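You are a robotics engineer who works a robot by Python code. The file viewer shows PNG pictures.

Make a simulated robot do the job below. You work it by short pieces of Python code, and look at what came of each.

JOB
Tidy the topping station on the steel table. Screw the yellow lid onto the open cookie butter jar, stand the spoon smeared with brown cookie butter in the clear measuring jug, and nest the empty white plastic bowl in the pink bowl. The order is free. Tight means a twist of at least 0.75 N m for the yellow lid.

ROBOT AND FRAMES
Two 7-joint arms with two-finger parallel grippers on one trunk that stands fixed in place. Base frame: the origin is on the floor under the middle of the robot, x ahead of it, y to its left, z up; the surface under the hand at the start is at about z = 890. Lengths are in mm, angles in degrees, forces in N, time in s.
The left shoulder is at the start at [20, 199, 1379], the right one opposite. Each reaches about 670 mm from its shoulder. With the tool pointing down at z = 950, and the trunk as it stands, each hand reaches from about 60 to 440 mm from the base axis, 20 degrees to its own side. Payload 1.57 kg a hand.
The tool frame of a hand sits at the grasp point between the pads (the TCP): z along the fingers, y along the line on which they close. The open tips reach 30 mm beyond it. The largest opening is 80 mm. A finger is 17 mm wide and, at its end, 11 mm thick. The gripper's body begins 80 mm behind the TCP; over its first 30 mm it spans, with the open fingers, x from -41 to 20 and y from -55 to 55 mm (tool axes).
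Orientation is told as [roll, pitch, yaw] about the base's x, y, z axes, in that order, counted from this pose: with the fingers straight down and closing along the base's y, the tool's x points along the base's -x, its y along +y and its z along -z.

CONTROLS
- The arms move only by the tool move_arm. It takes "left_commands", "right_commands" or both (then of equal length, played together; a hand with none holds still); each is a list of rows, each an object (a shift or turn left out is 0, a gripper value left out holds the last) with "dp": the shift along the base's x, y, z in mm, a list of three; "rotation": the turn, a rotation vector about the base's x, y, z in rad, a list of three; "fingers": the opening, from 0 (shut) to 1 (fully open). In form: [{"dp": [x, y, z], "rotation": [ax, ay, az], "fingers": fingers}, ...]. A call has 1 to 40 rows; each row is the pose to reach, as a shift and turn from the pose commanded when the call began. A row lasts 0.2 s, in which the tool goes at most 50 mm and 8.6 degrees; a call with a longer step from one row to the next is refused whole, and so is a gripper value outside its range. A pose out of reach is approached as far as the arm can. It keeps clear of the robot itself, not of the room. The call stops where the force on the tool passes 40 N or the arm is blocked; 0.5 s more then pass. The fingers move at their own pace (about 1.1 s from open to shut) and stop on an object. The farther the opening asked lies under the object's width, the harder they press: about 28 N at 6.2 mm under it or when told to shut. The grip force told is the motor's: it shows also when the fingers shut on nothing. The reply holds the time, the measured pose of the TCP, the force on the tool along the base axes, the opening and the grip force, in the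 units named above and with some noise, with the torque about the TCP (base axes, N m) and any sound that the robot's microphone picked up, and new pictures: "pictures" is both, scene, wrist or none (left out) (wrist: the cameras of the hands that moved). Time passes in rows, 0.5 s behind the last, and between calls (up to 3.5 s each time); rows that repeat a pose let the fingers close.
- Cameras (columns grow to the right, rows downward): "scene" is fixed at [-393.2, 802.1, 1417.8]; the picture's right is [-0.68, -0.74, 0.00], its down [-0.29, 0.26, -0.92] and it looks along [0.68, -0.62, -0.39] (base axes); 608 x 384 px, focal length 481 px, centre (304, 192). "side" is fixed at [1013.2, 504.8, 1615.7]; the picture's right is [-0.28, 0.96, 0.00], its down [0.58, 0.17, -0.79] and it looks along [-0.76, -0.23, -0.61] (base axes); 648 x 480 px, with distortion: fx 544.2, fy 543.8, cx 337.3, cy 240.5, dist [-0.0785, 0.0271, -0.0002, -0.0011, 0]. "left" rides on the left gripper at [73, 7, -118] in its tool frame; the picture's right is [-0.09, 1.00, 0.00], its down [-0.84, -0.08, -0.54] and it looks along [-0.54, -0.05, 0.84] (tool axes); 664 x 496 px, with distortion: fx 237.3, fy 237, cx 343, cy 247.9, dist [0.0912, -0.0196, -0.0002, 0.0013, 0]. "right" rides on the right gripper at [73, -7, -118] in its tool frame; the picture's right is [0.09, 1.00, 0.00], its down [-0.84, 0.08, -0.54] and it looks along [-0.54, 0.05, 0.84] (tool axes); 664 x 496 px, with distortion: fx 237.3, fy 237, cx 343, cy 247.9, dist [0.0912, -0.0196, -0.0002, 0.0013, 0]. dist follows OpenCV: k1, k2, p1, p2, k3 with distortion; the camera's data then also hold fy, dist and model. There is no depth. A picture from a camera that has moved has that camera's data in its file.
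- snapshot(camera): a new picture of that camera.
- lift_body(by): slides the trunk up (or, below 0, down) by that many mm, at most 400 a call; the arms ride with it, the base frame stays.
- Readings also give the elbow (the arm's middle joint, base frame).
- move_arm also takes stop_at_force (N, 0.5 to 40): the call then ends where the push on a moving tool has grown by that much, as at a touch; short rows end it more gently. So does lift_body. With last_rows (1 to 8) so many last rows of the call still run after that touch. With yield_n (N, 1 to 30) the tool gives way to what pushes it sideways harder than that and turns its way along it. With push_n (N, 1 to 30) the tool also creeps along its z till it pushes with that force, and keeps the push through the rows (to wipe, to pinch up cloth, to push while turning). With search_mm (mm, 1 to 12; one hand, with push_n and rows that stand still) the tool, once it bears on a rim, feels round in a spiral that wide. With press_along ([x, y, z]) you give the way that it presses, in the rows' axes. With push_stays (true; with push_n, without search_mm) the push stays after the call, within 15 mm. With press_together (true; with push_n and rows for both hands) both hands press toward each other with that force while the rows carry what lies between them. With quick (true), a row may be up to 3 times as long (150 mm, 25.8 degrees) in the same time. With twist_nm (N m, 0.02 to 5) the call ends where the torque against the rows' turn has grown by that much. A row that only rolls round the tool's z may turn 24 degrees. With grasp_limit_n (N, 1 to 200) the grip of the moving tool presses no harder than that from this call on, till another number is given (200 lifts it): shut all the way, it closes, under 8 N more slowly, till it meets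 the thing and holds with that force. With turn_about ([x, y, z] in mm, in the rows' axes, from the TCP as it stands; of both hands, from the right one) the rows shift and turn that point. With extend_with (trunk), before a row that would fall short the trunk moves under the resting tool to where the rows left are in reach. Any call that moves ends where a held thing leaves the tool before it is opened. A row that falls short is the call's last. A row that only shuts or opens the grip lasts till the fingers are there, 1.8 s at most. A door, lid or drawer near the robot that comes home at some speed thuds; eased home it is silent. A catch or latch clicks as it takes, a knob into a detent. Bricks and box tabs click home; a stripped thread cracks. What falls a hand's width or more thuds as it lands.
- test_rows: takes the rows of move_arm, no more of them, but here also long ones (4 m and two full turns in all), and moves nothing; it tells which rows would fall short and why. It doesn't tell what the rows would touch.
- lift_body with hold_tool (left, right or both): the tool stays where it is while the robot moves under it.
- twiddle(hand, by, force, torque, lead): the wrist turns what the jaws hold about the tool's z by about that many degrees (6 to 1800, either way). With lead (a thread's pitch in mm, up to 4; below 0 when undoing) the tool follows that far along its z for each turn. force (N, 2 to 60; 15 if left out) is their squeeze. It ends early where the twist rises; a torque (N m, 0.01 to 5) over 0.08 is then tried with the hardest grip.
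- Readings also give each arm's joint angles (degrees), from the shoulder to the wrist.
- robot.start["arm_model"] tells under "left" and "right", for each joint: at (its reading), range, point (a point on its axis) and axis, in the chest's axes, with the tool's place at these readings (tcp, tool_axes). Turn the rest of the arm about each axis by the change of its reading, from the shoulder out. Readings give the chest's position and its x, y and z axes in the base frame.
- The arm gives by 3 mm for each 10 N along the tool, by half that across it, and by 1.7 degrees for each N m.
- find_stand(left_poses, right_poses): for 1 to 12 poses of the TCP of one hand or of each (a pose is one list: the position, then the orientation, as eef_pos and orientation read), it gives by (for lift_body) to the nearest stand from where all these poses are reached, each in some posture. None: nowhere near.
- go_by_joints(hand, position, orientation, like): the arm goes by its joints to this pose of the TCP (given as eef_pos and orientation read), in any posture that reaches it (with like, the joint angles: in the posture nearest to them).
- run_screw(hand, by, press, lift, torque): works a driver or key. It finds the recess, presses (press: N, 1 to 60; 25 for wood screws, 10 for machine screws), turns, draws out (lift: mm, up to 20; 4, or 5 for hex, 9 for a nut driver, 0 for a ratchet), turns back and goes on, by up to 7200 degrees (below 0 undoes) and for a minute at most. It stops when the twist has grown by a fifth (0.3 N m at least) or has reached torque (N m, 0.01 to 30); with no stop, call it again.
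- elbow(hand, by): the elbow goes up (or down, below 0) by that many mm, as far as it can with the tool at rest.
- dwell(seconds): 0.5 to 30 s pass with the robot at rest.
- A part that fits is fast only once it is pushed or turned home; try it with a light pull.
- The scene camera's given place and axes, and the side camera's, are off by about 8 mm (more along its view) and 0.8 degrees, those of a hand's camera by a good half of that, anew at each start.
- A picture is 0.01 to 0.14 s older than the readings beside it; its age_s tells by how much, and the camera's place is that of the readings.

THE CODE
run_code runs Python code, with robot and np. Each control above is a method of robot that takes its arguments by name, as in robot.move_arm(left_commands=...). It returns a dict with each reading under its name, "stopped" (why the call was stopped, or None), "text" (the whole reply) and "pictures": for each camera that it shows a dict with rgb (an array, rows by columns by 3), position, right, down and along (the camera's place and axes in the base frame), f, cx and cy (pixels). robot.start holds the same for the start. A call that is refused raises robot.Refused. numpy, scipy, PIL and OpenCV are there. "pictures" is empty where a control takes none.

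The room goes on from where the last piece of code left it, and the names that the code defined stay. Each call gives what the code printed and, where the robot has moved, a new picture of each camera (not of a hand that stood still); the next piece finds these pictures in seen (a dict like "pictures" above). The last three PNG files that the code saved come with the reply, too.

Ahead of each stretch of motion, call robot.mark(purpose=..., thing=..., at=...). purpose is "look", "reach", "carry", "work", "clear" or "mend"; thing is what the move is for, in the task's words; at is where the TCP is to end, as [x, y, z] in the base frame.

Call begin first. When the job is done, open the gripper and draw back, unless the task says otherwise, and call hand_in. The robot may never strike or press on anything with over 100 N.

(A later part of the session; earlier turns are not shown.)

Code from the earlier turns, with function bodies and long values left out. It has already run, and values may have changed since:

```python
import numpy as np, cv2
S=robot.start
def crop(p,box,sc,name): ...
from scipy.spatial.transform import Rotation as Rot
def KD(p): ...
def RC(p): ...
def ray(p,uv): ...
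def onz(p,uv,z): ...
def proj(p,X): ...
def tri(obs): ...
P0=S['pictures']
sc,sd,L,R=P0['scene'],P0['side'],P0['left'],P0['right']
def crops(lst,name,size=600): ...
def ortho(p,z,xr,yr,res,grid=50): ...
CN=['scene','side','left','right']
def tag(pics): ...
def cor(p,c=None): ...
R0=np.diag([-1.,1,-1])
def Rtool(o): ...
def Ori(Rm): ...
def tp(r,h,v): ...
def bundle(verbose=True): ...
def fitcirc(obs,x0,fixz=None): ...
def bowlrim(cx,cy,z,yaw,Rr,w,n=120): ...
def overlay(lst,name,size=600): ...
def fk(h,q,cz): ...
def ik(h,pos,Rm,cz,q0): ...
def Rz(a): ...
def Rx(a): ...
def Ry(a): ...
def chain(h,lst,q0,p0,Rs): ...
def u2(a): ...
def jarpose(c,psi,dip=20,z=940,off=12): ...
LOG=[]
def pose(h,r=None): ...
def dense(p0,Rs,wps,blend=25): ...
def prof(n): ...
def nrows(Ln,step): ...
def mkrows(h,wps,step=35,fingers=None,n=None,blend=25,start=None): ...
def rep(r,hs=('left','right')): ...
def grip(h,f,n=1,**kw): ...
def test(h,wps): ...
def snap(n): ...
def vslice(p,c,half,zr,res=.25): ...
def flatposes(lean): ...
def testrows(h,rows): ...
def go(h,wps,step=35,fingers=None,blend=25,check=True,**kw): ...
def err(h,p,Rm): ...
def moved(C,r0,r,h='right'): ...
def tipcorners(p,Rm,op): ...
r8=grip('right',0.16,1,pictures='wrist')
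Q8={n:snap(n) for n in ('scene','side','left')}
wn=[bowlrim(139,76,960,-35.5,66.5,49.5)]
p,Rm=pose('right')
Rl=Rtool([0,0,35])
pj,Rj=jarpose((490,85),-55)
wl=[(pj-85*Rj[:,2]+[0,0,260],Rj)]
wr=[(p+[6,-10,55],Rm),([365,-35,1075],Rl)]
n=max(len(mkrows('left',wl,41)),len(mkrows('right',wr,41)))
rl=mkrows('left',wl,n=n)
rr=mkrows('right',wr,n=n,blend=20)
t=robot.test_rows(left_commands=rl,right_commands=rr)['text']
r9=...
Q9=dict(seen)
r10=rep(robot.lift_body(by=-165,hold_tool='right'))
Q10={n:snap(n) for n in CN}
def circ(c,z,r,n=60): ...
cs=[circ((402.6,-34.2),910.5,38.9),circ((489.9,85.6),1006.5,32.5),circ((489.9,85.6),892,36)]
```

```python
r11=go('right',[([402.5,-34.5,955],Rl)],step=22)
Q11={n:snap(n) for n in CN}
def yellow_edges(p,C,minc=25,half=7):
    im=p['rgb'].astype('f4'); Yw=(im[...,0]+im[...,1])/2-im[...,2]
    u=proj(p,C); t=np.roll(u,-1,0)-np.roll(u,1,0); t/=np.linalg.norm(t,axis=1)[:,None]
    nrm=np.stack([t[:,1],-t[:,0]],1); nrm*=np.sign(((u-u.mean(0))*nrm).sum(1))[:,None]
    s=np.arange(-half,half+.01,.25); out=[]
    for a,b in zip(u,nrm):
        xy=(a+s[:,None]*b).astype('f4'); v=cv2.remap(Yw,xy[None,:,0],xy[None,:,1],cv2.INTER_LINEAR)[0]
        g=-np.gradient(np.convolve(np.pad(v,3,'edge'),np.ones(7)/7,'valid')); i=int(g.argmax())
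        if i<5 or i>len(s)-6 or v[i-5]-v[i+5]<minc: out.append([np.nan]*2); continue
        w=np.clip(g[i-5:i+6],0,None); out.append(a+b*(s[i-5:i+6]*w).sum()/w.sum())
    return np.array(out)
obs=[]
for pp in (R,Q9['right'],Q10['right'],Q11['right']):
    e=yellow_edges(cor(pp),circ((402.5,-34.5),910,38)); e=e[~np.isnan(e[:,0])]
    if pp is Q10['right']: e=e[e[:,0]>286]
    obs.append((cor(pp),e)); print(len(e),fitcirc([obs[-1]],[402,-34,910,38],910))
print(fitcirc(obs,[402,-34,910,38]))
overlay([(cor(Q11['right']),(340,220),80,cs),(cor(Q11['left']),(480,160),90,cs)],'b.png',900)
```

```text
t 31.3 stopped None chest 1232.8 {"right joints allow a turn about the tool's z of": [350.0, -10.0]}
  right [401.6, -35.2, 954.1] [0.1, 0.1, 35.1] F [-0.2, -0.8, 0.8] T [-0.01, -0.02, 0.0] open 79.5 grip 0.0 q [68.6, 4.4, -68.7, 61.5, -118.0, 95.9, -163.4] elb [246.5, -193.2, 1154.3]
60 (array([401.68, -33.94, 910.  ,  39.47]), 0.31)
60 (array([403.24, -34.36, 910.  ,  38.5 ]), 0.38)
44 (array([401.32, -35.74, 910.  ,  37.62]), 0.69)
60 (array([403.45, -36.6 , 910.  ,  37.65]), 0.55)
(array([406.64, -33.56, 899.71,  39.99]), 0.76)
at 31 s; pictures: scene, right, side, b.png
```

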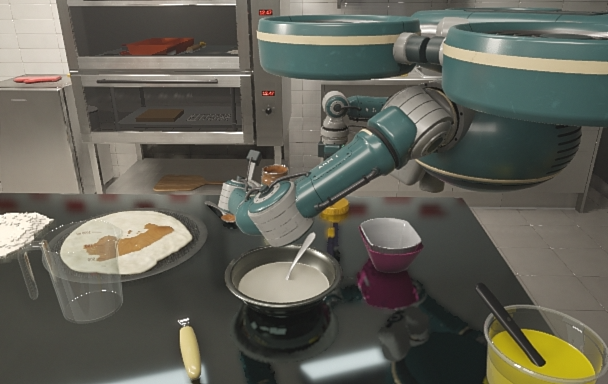

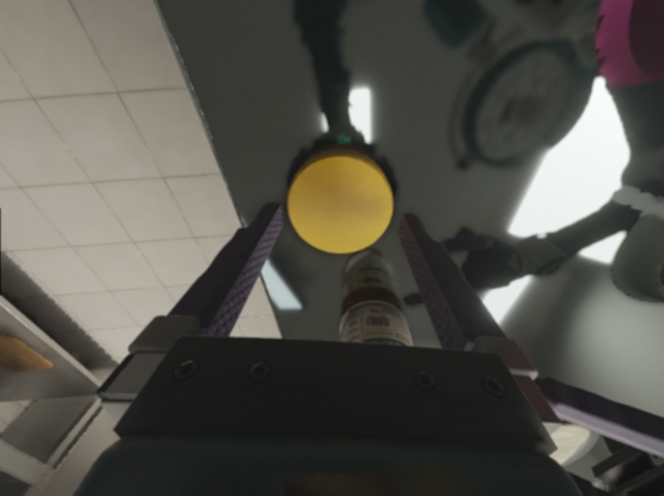

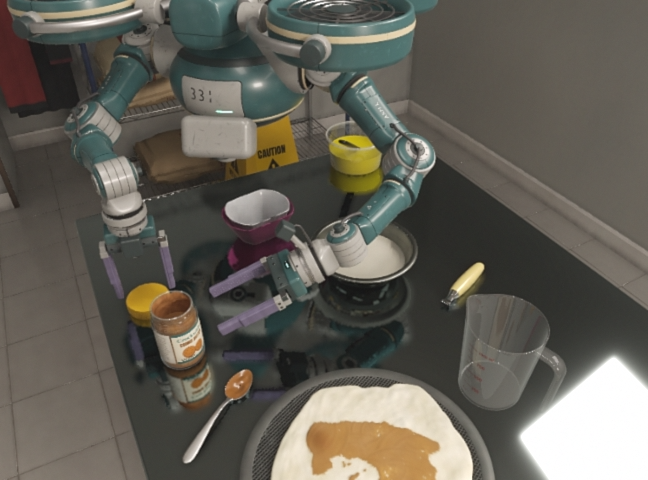

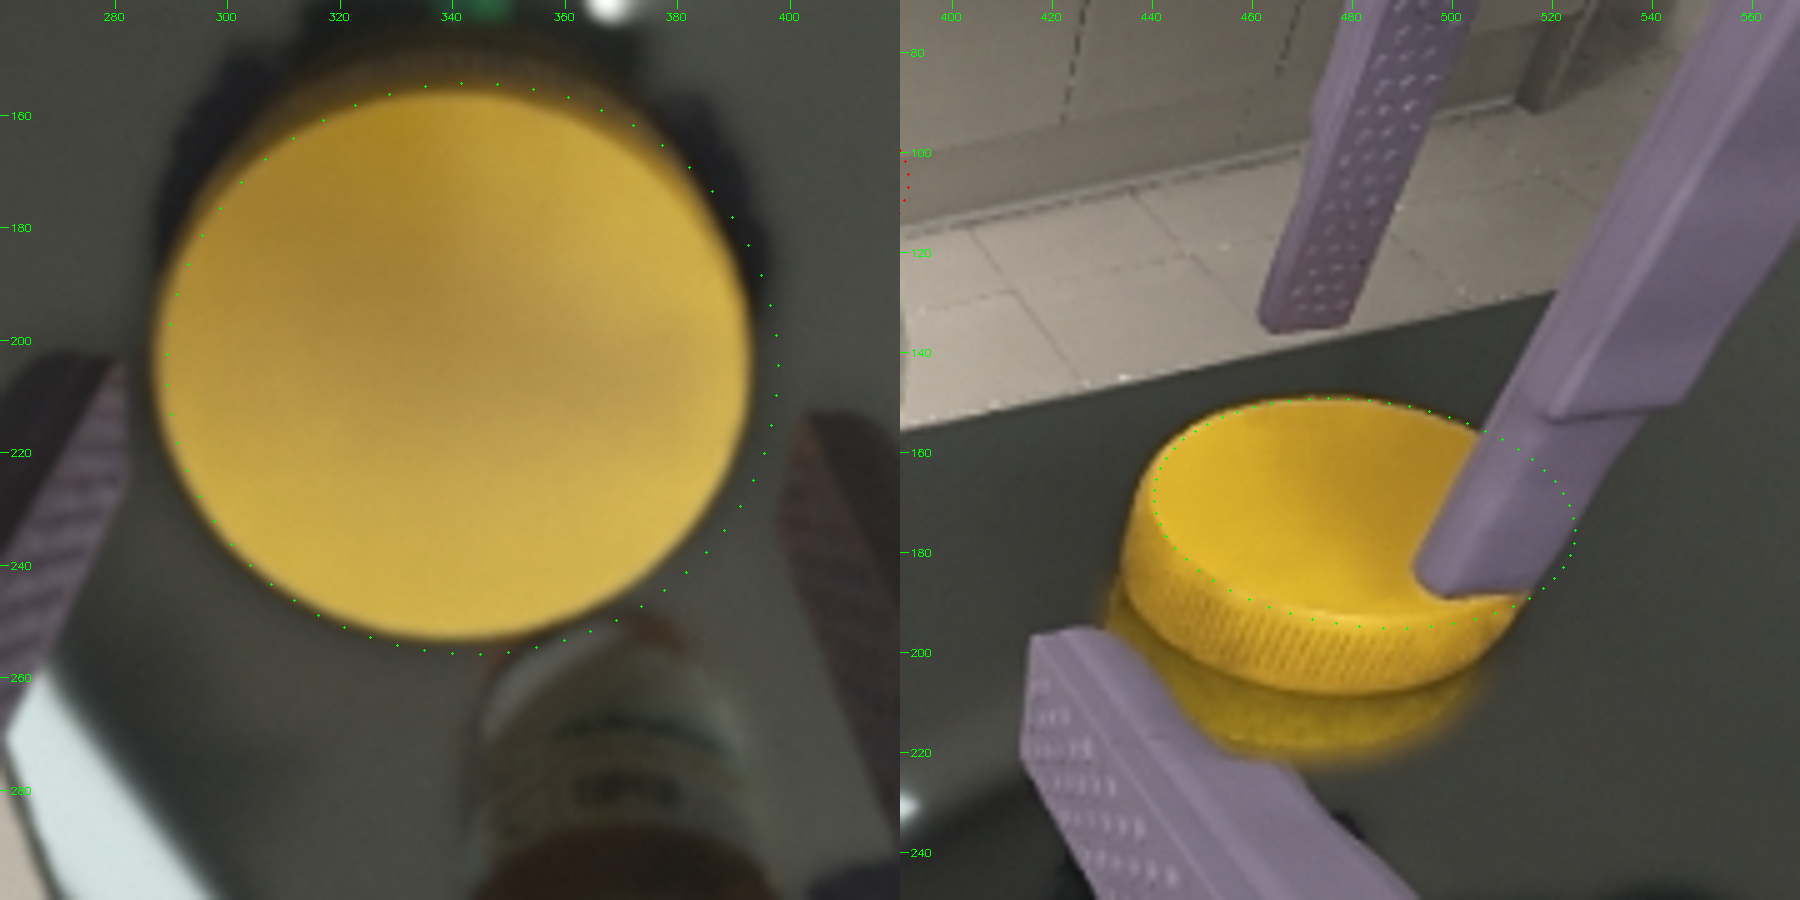

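```python
def toolcam_fit(h):
    ps=[];Rs=[]
    for r in [S]+LOG:
        if h in r.get('pictures',{}):
            p=r['pictures'][h]; a,A=pose(h,r); ps.append(A.T@(p['position']-a)); Rs.append(RC(p)@A)
    return np.mean(ps,0),Rot.from_matrix(Rs).mean().as_matrix(),np.array(ps)
for i in range(3):
    for h in ('right','left'):
        r=robot.snapshot(camera=h); tag(r['pictures']); print(r.keys() if i==0 and h=='right' else '',r.get('time_s'),r.get(h+'_eef_pos'),r['pictures'][h]['position'])
print(toolcam_fit('right')[2].round(1)); print(toolcam_fit('left')[2].round(1))
print(Q11['right']['position'],tp(r11,'right',(73,-7,-118)))
```

```text
dict_keys(['stopped', 'text', 'taken', 'pictures']) None None [ 347.1  -82.6 1070.4]
 None None [ 382.3  224.9 1089.6]
 None None [ 347.1  -82.6 1070.4]
 None None [ 382.3  224.9 1089.6]
 None None [ 347.1  -82.6 1070.4]
 None None [ 382.3  224.9 1089.6]
[[  73.3   -6.4 -116.5]
 [  73.1   -8.4 -116.3]
 [  73.3   -8.  -115.8]
 [  74.1   -7.6 -116.6]
 [  74.2   -6.9 -116.2]
 [  74.2   -6.1 -115.6]
 [  72.3   -6.6 -116.7]
 [  73.4   -8.2 -115.2]
 [  73.4   -8.1 -115.2]
 [  73.    -6.8 -117.5]]
[[  72.8    6.5 -118.8]
 [  73.4    6.7 -117.5]]
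[ 347.1  -82.6 1070.4] [ 346.18709305  -82.95244651 1072.21483224]
at 31 s; pictures: none, as the robot has not moved
```

```python
TC={}
for h in ('left','right'):
    c=cor(P0[h]); a,A=pose(h,S); TC[h]=(A.T@(c['position']-a),RC(c)@A)
def atpose(p,a,A):
    t,M=TC[p['name']]; q=dict(p); q['position']=np.array(a)+A@t; q['right'],q['down'],q['along']=M@A.T; return q
def hc(p,r=None): return atpose(p,*pose(p['name'],r))
print(TC['left'][0],TC['right'][0])
e=obs[-1][1]
for z in (908,910,912):
    c,_=fitcirc([(hc(Q11['right']),e)],[402,-34,z,38],z); a,A=pose('right'); print(z,c,(A.T@(c[:3]-a)).round(2))
for o,r in zip(obs,(S,r9,r10,r11)): print(fitcirc([(hc(o[0],r),o[1])],[402,-34,910,38],910))
cl=hc(Q11['left'])
top=[(437,166),(445,155),(460,150),(475,148.8),(495,151.5),(442,178),(460,188.5),(480,192)]
bot=[(433.7,183),(437,194),(450,203),(465,207),(480,208.3),(495,205.5),(507,199)]
for z in (908,910,912): print('top',fitcirc([(cl,top)],[402,-34,z,38],z),'bot',fitcirc([(cl,bot)],[402,-34,z,38],z-19))
a,A=pose('right')
overlay([(cl,(480,160),60,[tipcorners(a,A,79.5)]),(cl,(345,165),95,[])],'a.png',900)
```

```text
[  64.629061      1.43919216 -109.14876895] [  70.8838906    -4.9497197  -116.02278448]
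908 [402.4  -35.83 908.    38.18] [-0.37 -1.06 46.1 ]
910 [401.71 -36.38 910.    37.71] [ 0.51 -1.11 44.1 ]
912 [401.03 -36.93 912.    37.24] [ 1.39 -1.16 42.1 ]
(array([401.68, -33.94, 910.  ,  39.47]), 0.31)
(array([402.2 , -35.26, 910.  ,  38.32]), 0.39)
(array([401.55, -35.13, 910.  ,  37.82]), 0.69)
(array([401.71, -36.38, 910.  ,  37.71]), 0.54)
top (array([407.79, -35.82, 908.  ,  38.27]), 0.38) bot (array([406.2 , -34.16, 889.  ,  39.02]), 0.5)
top (array([407.58, -32.74, 910.  ,  37.82]), 0.38) bot (array([406.03, -31.41, 891.  ,  38.6 ]), 0.5)
top (array([407.37, -29.67, 912.  ,  37.37]), 0.38) bot (array([405.86, -28.66, 893.  ,  38.19]), 0.5)
at 31 s; pictures: a.png
```

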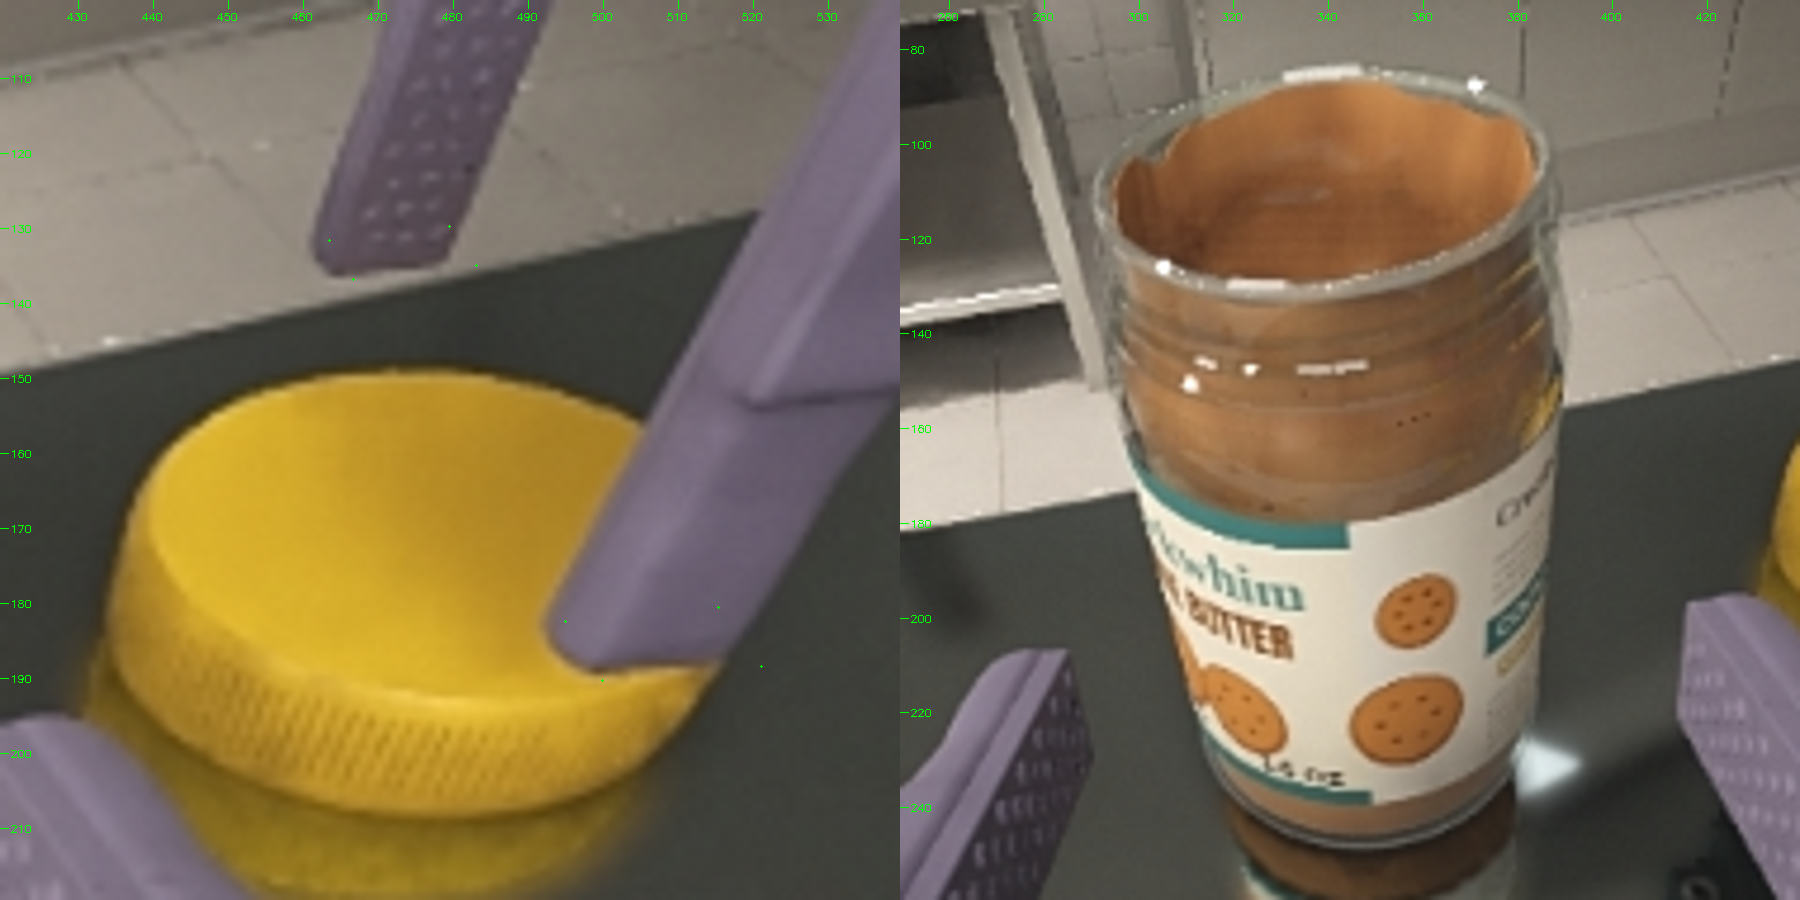

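```python
a,A=pose('right'); c=a+A@[-.6,-1.2,0]
r12=go('right',[([c[0],c[1],949],Rl),([c[0],c[1],924.5],Rl)],step=8,blend=2,stop_at_force=4,pictures='wrist')
Q12={n:snap(n) for n in CN}
e=yellow_edges(hc(Q12['right']),circ((402.5,-36),910,38)); e=e[~np.isnan(e[:,0])]
for z in (908,910):
    c,_=fitcirc([(hc(Q12['right']),e)],[402,-34,z,38],z); a,A=pose('right'); print(z,c,_,(A.T@(c[:3]-a)).round(2))
overlay([(hc(Q12['right']),(340,225),80,[]),(hc(Q12['left']),(480,175),60,[])],'a.png',900)
```

```text
t 33.0 stopped stopped in row 5 (right hand): the force on the tool changed by as much as was asked; the commanded pose now lies on the row's line, as far along as the tool got chest 1232.7 {"right joints allow a turn about the tool's z of": [350.0, -10.0], 'stopped in row 5 (right hand)': "the force on the tool changed by as much as was asked; the commanded pose now lies on the row's line, as far along as the tool got"}
  right [404.0, -34.3, 936.3] [0.0, 0.0, 35.1] F [0.4, -0.5, -0.3] T [-0.01, -0.03, 0.01] open 79.5 grip 0.1 q [67.0, 4.1, -70.0, 59.6, -118.9, 93.0, -164.4] elb [244.7, -188.5, 1148.0]
908 [404.08 -34.3  908.    38.02] 0.62 [-0.07 -0.05 28.3 ]
910 [403.31 -34.92 910.    37.49] 0.62 [ 0.92 -0.11 26.3 ]
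at 33 s; pictures: scene, right, side, a.png
```

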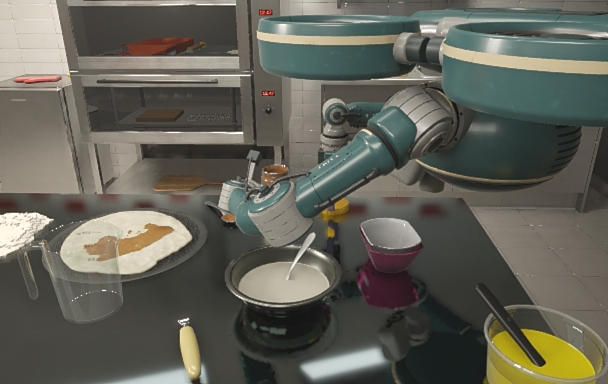

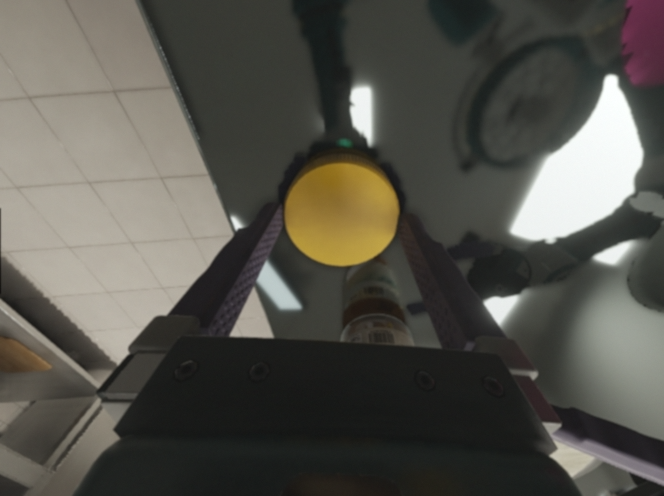

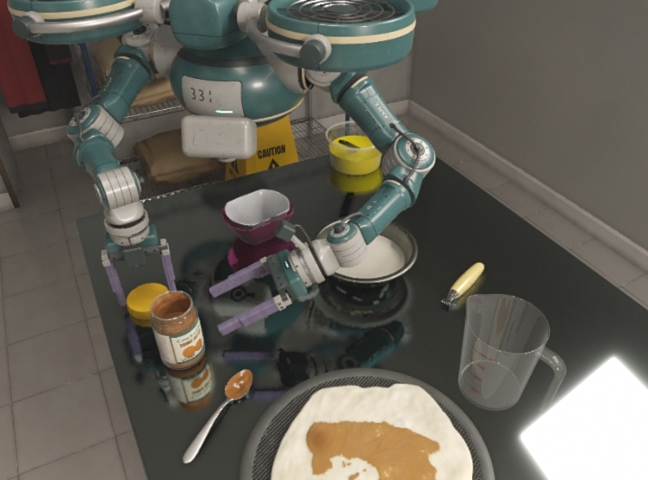

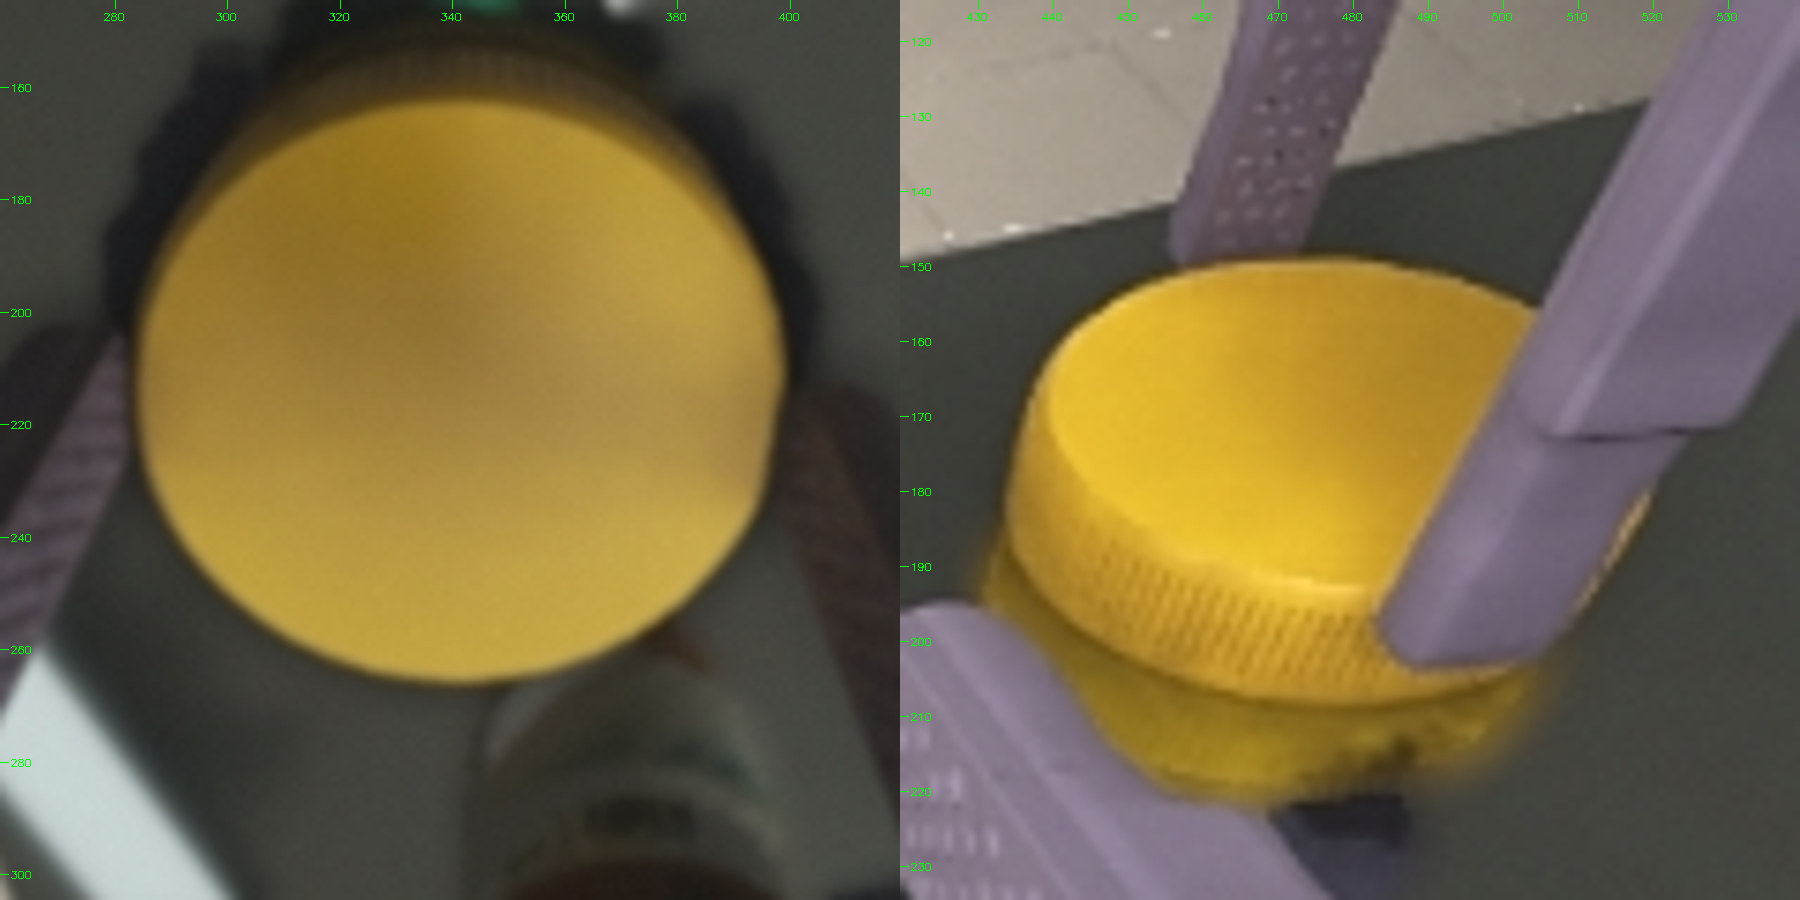

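```python
def avg(n,k=6):
    ps=[snap(n) for i in range(k)]; p=dict(ps[0]); p['rgb']=np.mean([q['rgb'] for q in ps],0).round().astype('u1'); return p
def bright(p,g=.55):
    q=dict(p); q['rgb']=(255*(p['rgb']/255.)**g).astype('u1'); return q
pa=avg('right'); b=bright(pa)
crops([(b,(283,215),20),(b,(399,222),20)],'a.png',800)
b=bright(Q11['right']); crops([(b,(283,215),20),(b,(399,222),20)],'b.png',800)
m=~((e[:,0]>385)&(e[:,1]>205)&(e[:,1]<242))
for z in (905,906.3,908):
    c,_=fitcirc([(hc(Q12['right']),e[m])],[402,-34,z,38],z); a,A=pose('right'); print(z,c,_,(A.T@(c[:3]-a)).round(2))
```

```text
905 [405.2  -33.31 905.    38.85] 0.61 [-1.55  0.12 31.3 ]
906.3 [404.7  -33.72 906.3   38.5 ] 0.61 [-0.91  0.07 30.  ]
908 [404.05 -34.24 908.    38.06] 0.61 [-8.00e-02  2.00e-02  2.83e+01]
at 33 s; pictures: a.png, b.png
```

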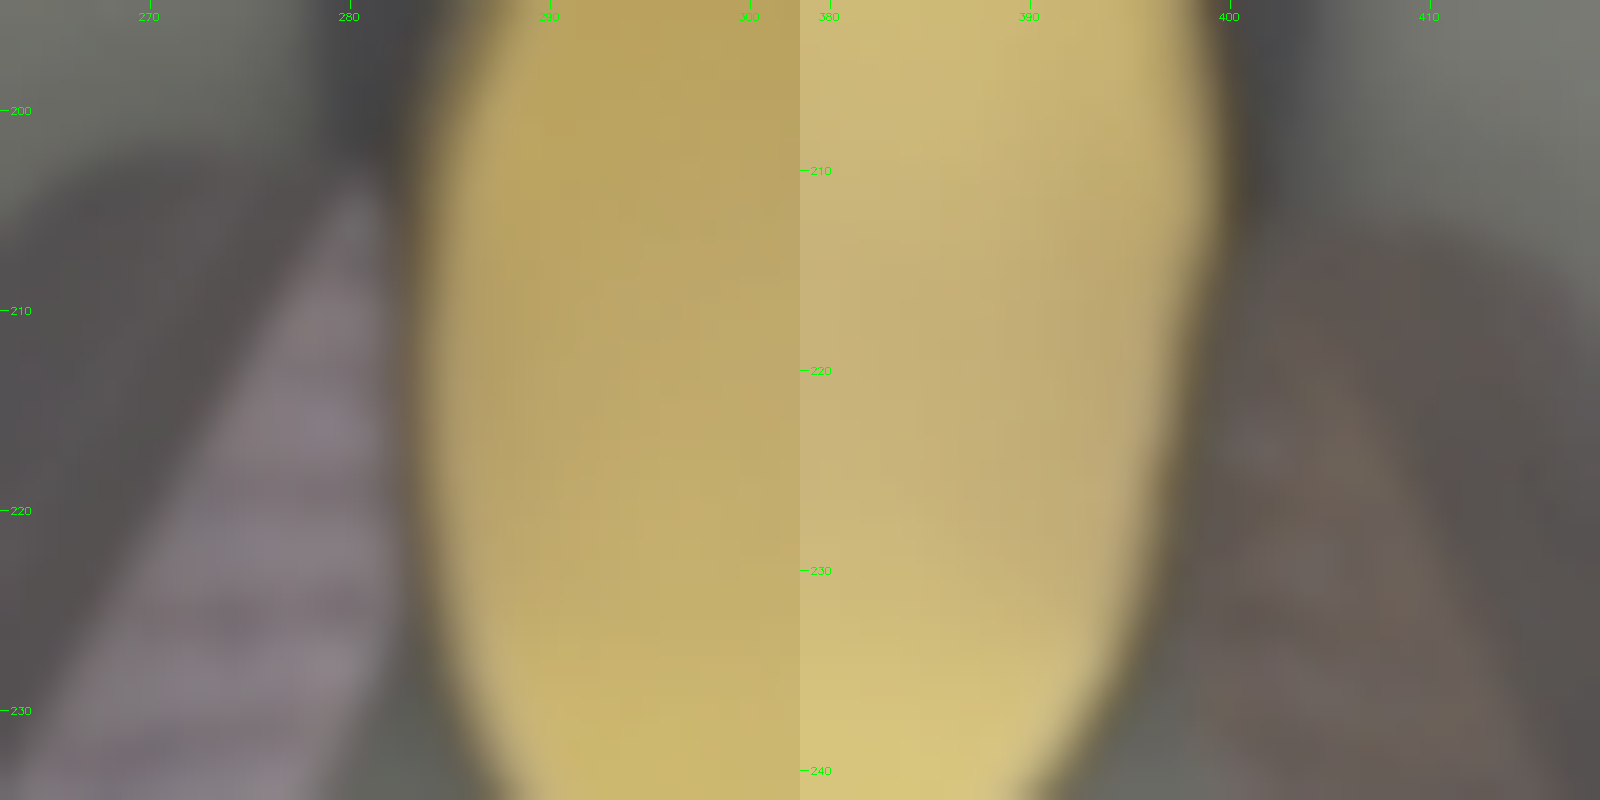

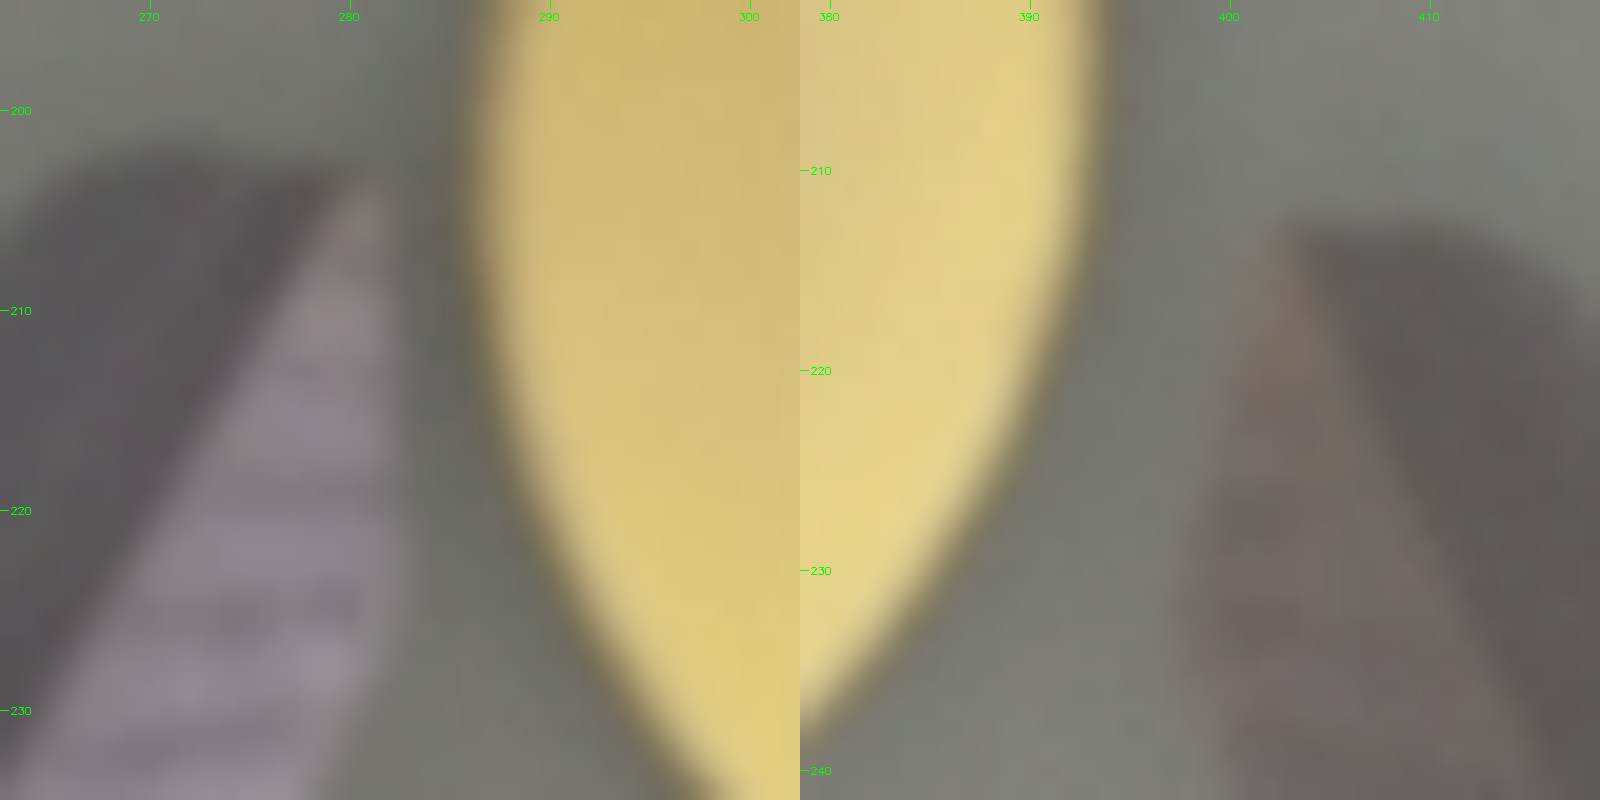

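```python
a,A=pose('right'); c=a+A@[0,.3,0]
r13=go('right',[([c[0],c[1],923.5],A)],step=4,stop_at_force=6,pictures='wrist')
Q13={n:snap(n) for n in CN}
overlay([(hc(Q13['right']),(340,225),80,[]),(hc(Q13['left']),(480,175),60,[])],'a.png',900)
```

```text
t 34.5 stopped None chest 1232.7 {"right joints allow a turn about the tool's z of": [350.0, -10.0]}
  right [405.7, -35.9, 923.9] [0.0, 0.0, 35.1] F [0.3, 0.5, 0.2] T [-0.04, -0.01, 0.02] open 79.5 grip 0.0 q [66.0, 3.3, -70.8, 57.1, -119.5, 90.8, -165.6] elb [241.8, -186.7, 1144.0]
at 34 s; pictures: scene, right, side, a.png
```

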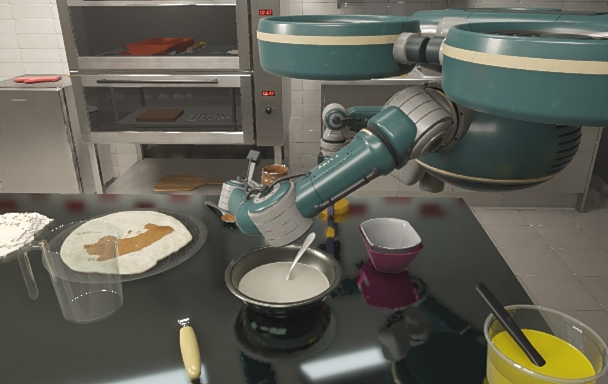

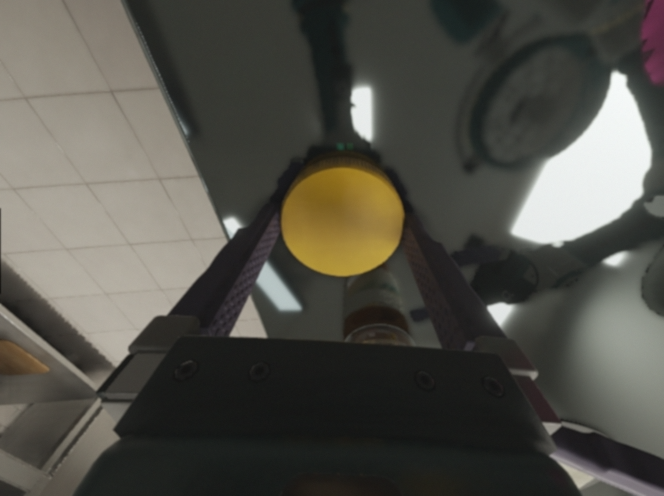

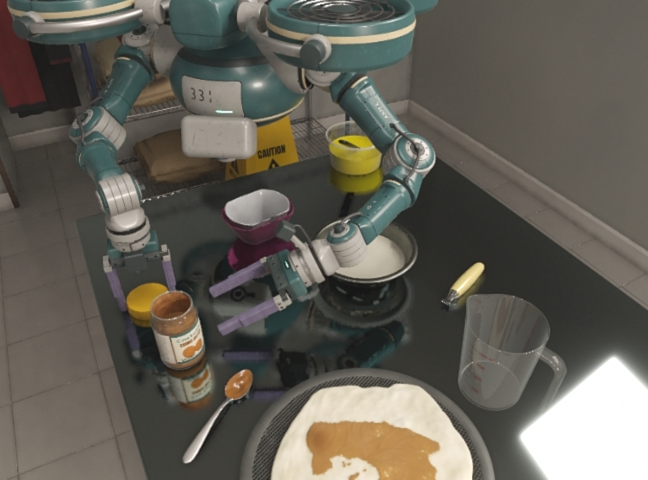

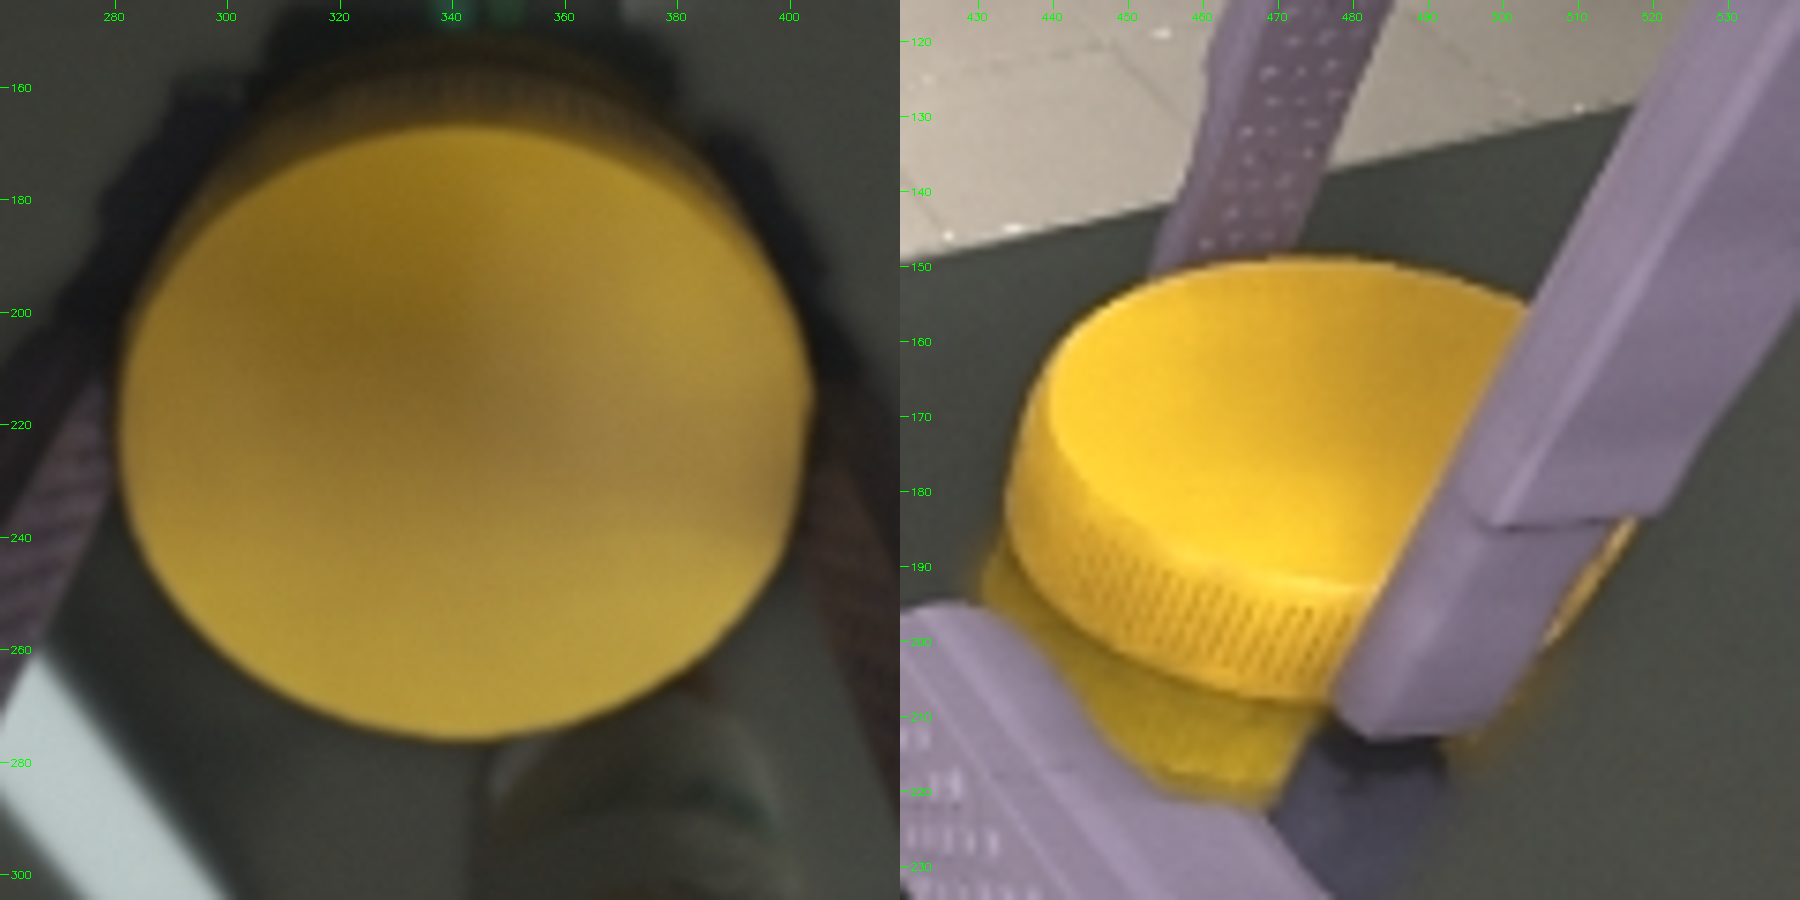

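```python
def lid_in_tool(p,Rl_=38.05,z0=16):
    q=atpose(p,[0,0,0],R0); 
    e=yellow_edges(q,circ((0,0),-z0,38,90),half=9); e=e[~np.isnan(e[:,0])]
    W=np.array([onz(q,uv,-z0) for uv in e]); e=e[np.abs(W[:,0])>13]
    c1,_=fitcirc([(q,e)],[0,0,-z0,38],-z0); c2,rms=fitcirc([(q,e)],[0,0,-z0-2,38],-z0-2)
    c=c1+(c2-c1)*(Rl_-c1[3])/(c2[3]-c1[3]); return (R0.T@c[:3]).round(2),rms,c1
print(lid_in_tool(Q13['right']))
cl=hc(Q13['left'])
rim=[(290.7,111),(297,99.5),(312,90),(345,83.3),(365,84.8),(382,92),(387.5,102),(382,115),(365,126.5),(335,134),(312,131.5),(296,122)]
for z in (1003,1005,1007): print(fitcirc([(cl,rim)],[490,85,z,32],z))
def cyl_from_sil(p,lft,rgt,Rr):
    o=p['position']; az=lambda uv:np.arctan2(*ray(p,uv)[1][[1,0]])
    a=np.array([az(u) for u in lft]); b=np.array([az(u) for u in rgt]); m=(a.mean()+b.mean())/2; d=Rr/np.sin(abs(a.mean()-b.mean())/2)
    return (o[:2]+d*np.array([np.cos(m),np.sin(m)])).round(1),np.degrees(a).round(1),np.degrees(b).round(1)
for Rr in (34,35,36,37): print(Rr,cyl_from_sil(cl,[(297,165),(305,194),(313,224)],[(389.5,158),(386.5,190),(383.3,215)],Rr))
a,A=pose('left'); c,_=fitcirc([(cl,rim)],[490,85,1005,32],1005); print(A.T@(c[:3]-a))
```

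```text
(array([ 0.32,  0.68, 16.07]), 0.76, array([ -0.36,   0.68, -16.  ,  38.03]))
(array([ 496.39,   81.8 , 1003.  ,   33.66]), 1.05)
(array([ 493.54,   85.65, 1005.  ,   32.75]), 1.05)
(array([ 490.69,   89.49, 1007.  ,   31.85]), 1.05)
34 (array([486.2,  95.5]), array([-41.2, -41.3, -41.4]), array([-65.6, -65.7, -65.4]))
35 (array([489. ,  91.7]), array([-41.2, -41.3, -41.4]), array([-65.6, -65.7, -65.4]))
36 (array([491.9,  87.9]), array([-41.2, -41.3, -41.4]), array([-65.6, -65.7, -65.4]))
37 (array([494.7,  84.1]), array([-41.2, -41.3, -41.4]), array([-65.6, -65.7, -65.4]))
[56.17000426 -3.75597062 78.97515689]
at 34 s; pictures: none, as the robot has not moved
```

```python
r14=grip('right',0,1,grasp_limit_n=20)
a,A=pose('right')
robot.mark(purpose='carry',thing='yellow lid',at=[392,22,1030])
r15=go('right',[(a+[0,0,60],A),([392,15,1060],A)],step=32)
print(lid_in_tool(snap('right')))
pj,Rj=jarpose((493.3,85.6),-54.7)
robot.mark(purpose='reach',thing='open cookie butter jar',at=pj.tolist())
r16=go('left',[(pj-72*Rj[:,2],Rj),(pj,Rj)],step=18,blend=6)
Q16={n:snap(n) for n in CN}
crops([(Q16['left'],(350,200),160),(Q16['side'],(200,290),110)],'a.png',900)
```

```text
t 35.6 stopped None chest 1232.7 {'left_mean force': [-0.35, 0.16, -0.1], 'right_mean force': [-0.26, -0.04, 0.36], "right joints allow a turn about the tool's z of": [350.0, -10.0]}
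  right [404.3, -35.9, 923.1] [0.0, 0.0, 35.0] F [0.4, -0.3, -0.2] T [0.0, 0.01, -0.01] open 78.3 grip 16.6 q [65.9, 3.7, -70.8, 57.6, -119.5, 90.7, -165.3] elb [243.3, -186.6, 1144.5]
t 37.7 stopped None chest 1233.6 {"right joints allow a turn about the tool's z of": [330.0, -10.0]}
  right [390.7, 17.2, 1061.9] [0.2, -0.1, 35.0] F [-1.1, 0.8, 0.4] T [-0.02, -0.02, 0.02] open 78.3 grip 16.8 q [87.3, -4.1, -73.6, 56.7, -101.5, 102.2, -155.8] elb [255.0, -157.5, 1233.5]
(array([ 0.2 ,  0.26, 15.72]), 1.09, array([ -0.05,   0.27, -16.  ,  38.13]))
t 39.9 stopped None chest 1233.6 {"left joints allow a turn about the tool's z of": [90.0, -320.0]}
  left [486.2, 94.8, 944.6] [0.5, 69.9, 125.6] F [-0.5, -0.2, 0.0] T [-0.03, 0.0, -0.02] open 80.1 grip 0.0 q [40.1, 33.5, -52.7, 64.4, -54.7, 32.4, -82.7] elb [169.0, 313.4, 1081.7]
at 40 s; pictures: scene, right, left, side, a.png
```

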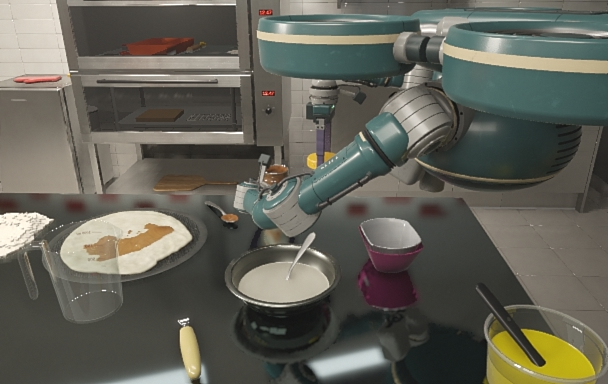

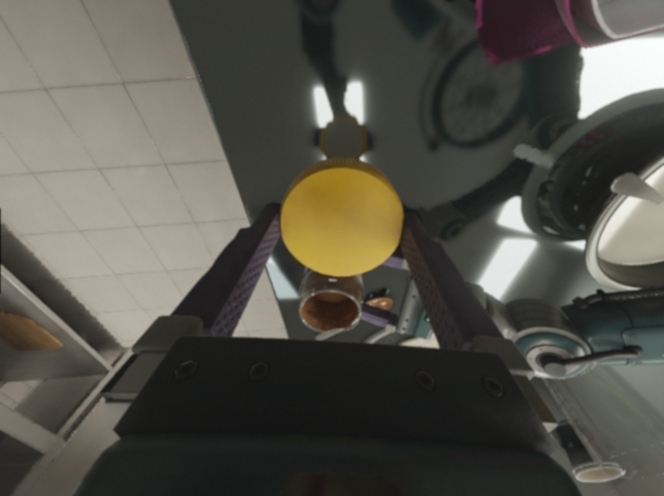

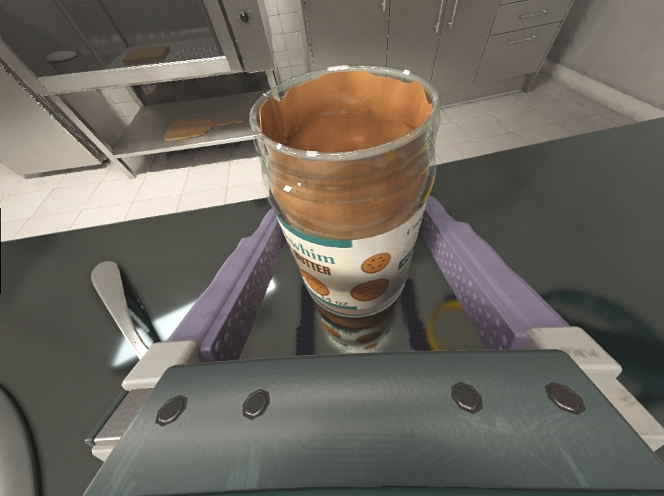

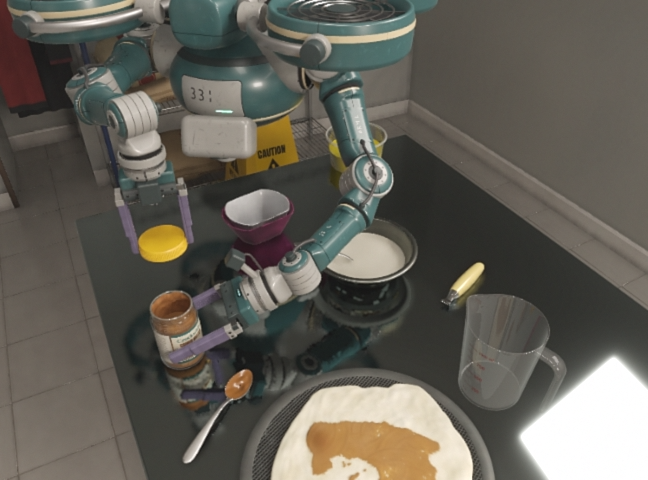

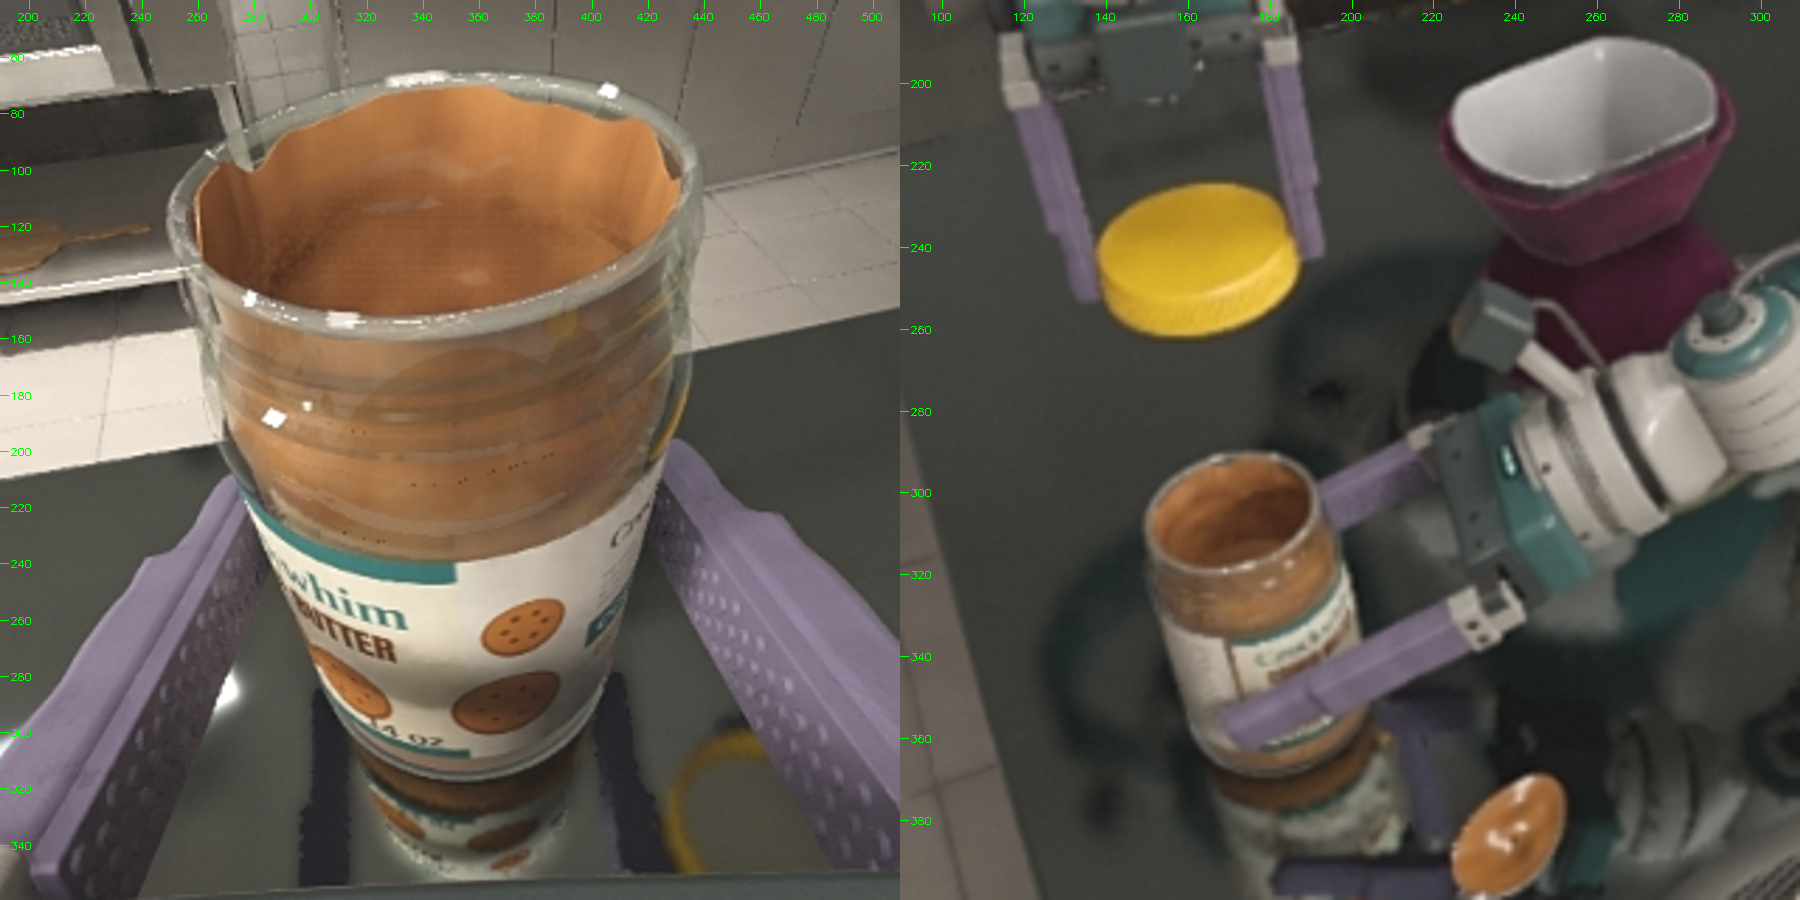

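```python
def px(x,y,c=(350,200),h=160,size=900): s=size/(2*h); return (x/s+c[0]-h-.5,y/s+c[1]-h-.5)
rimL=[px(*u) for u in [(167,222),(180,185),(230,135),(320,92),(480,70),(580,80),(660,112),(700,160),(703,195),(680,245),(600,298),(500,327),(380,340),(280,327),(205,290)]]
cl2=hc(Q16['left']); a,A=pose('left')
for z in (1003,1005,1007):
    c,rms=fitcirc([(cl2,rimL)],[490,85,z,32],z); print(c,rms,(A.T@(np.array([c[0],c[1],940])-a)).round(1))
print(fitcirc([(cl2,rimL),(cl,rim)],[490,85,1005,32]))
overlay([(hc(Q16['right']),(340,300),50,[circ((490,85.6),1005,32.5)]),(cor(Q16['side']),(185,330),50,[circ((490,85.6),1005,32.5),circ((490,85.6),940,36.5),tipcorners(a,A,80)])],'a.png',800)
```

```text
[ 495.77   81.72 1003.     34.48] 1.27 [ 1.2 -0.3 16.8]
[ 492.92   85.65 1005.     32.74] 1.27 [-0.4 -0.2 12.2]
[ 490.07   89.57 1007.     31.01] 1.27 [-2.1 -0.2  7.7]
(array([ 493.04,   85.67, 1005.01,   32.78]), 1.19)
at 40 s; pictures: a.png
```

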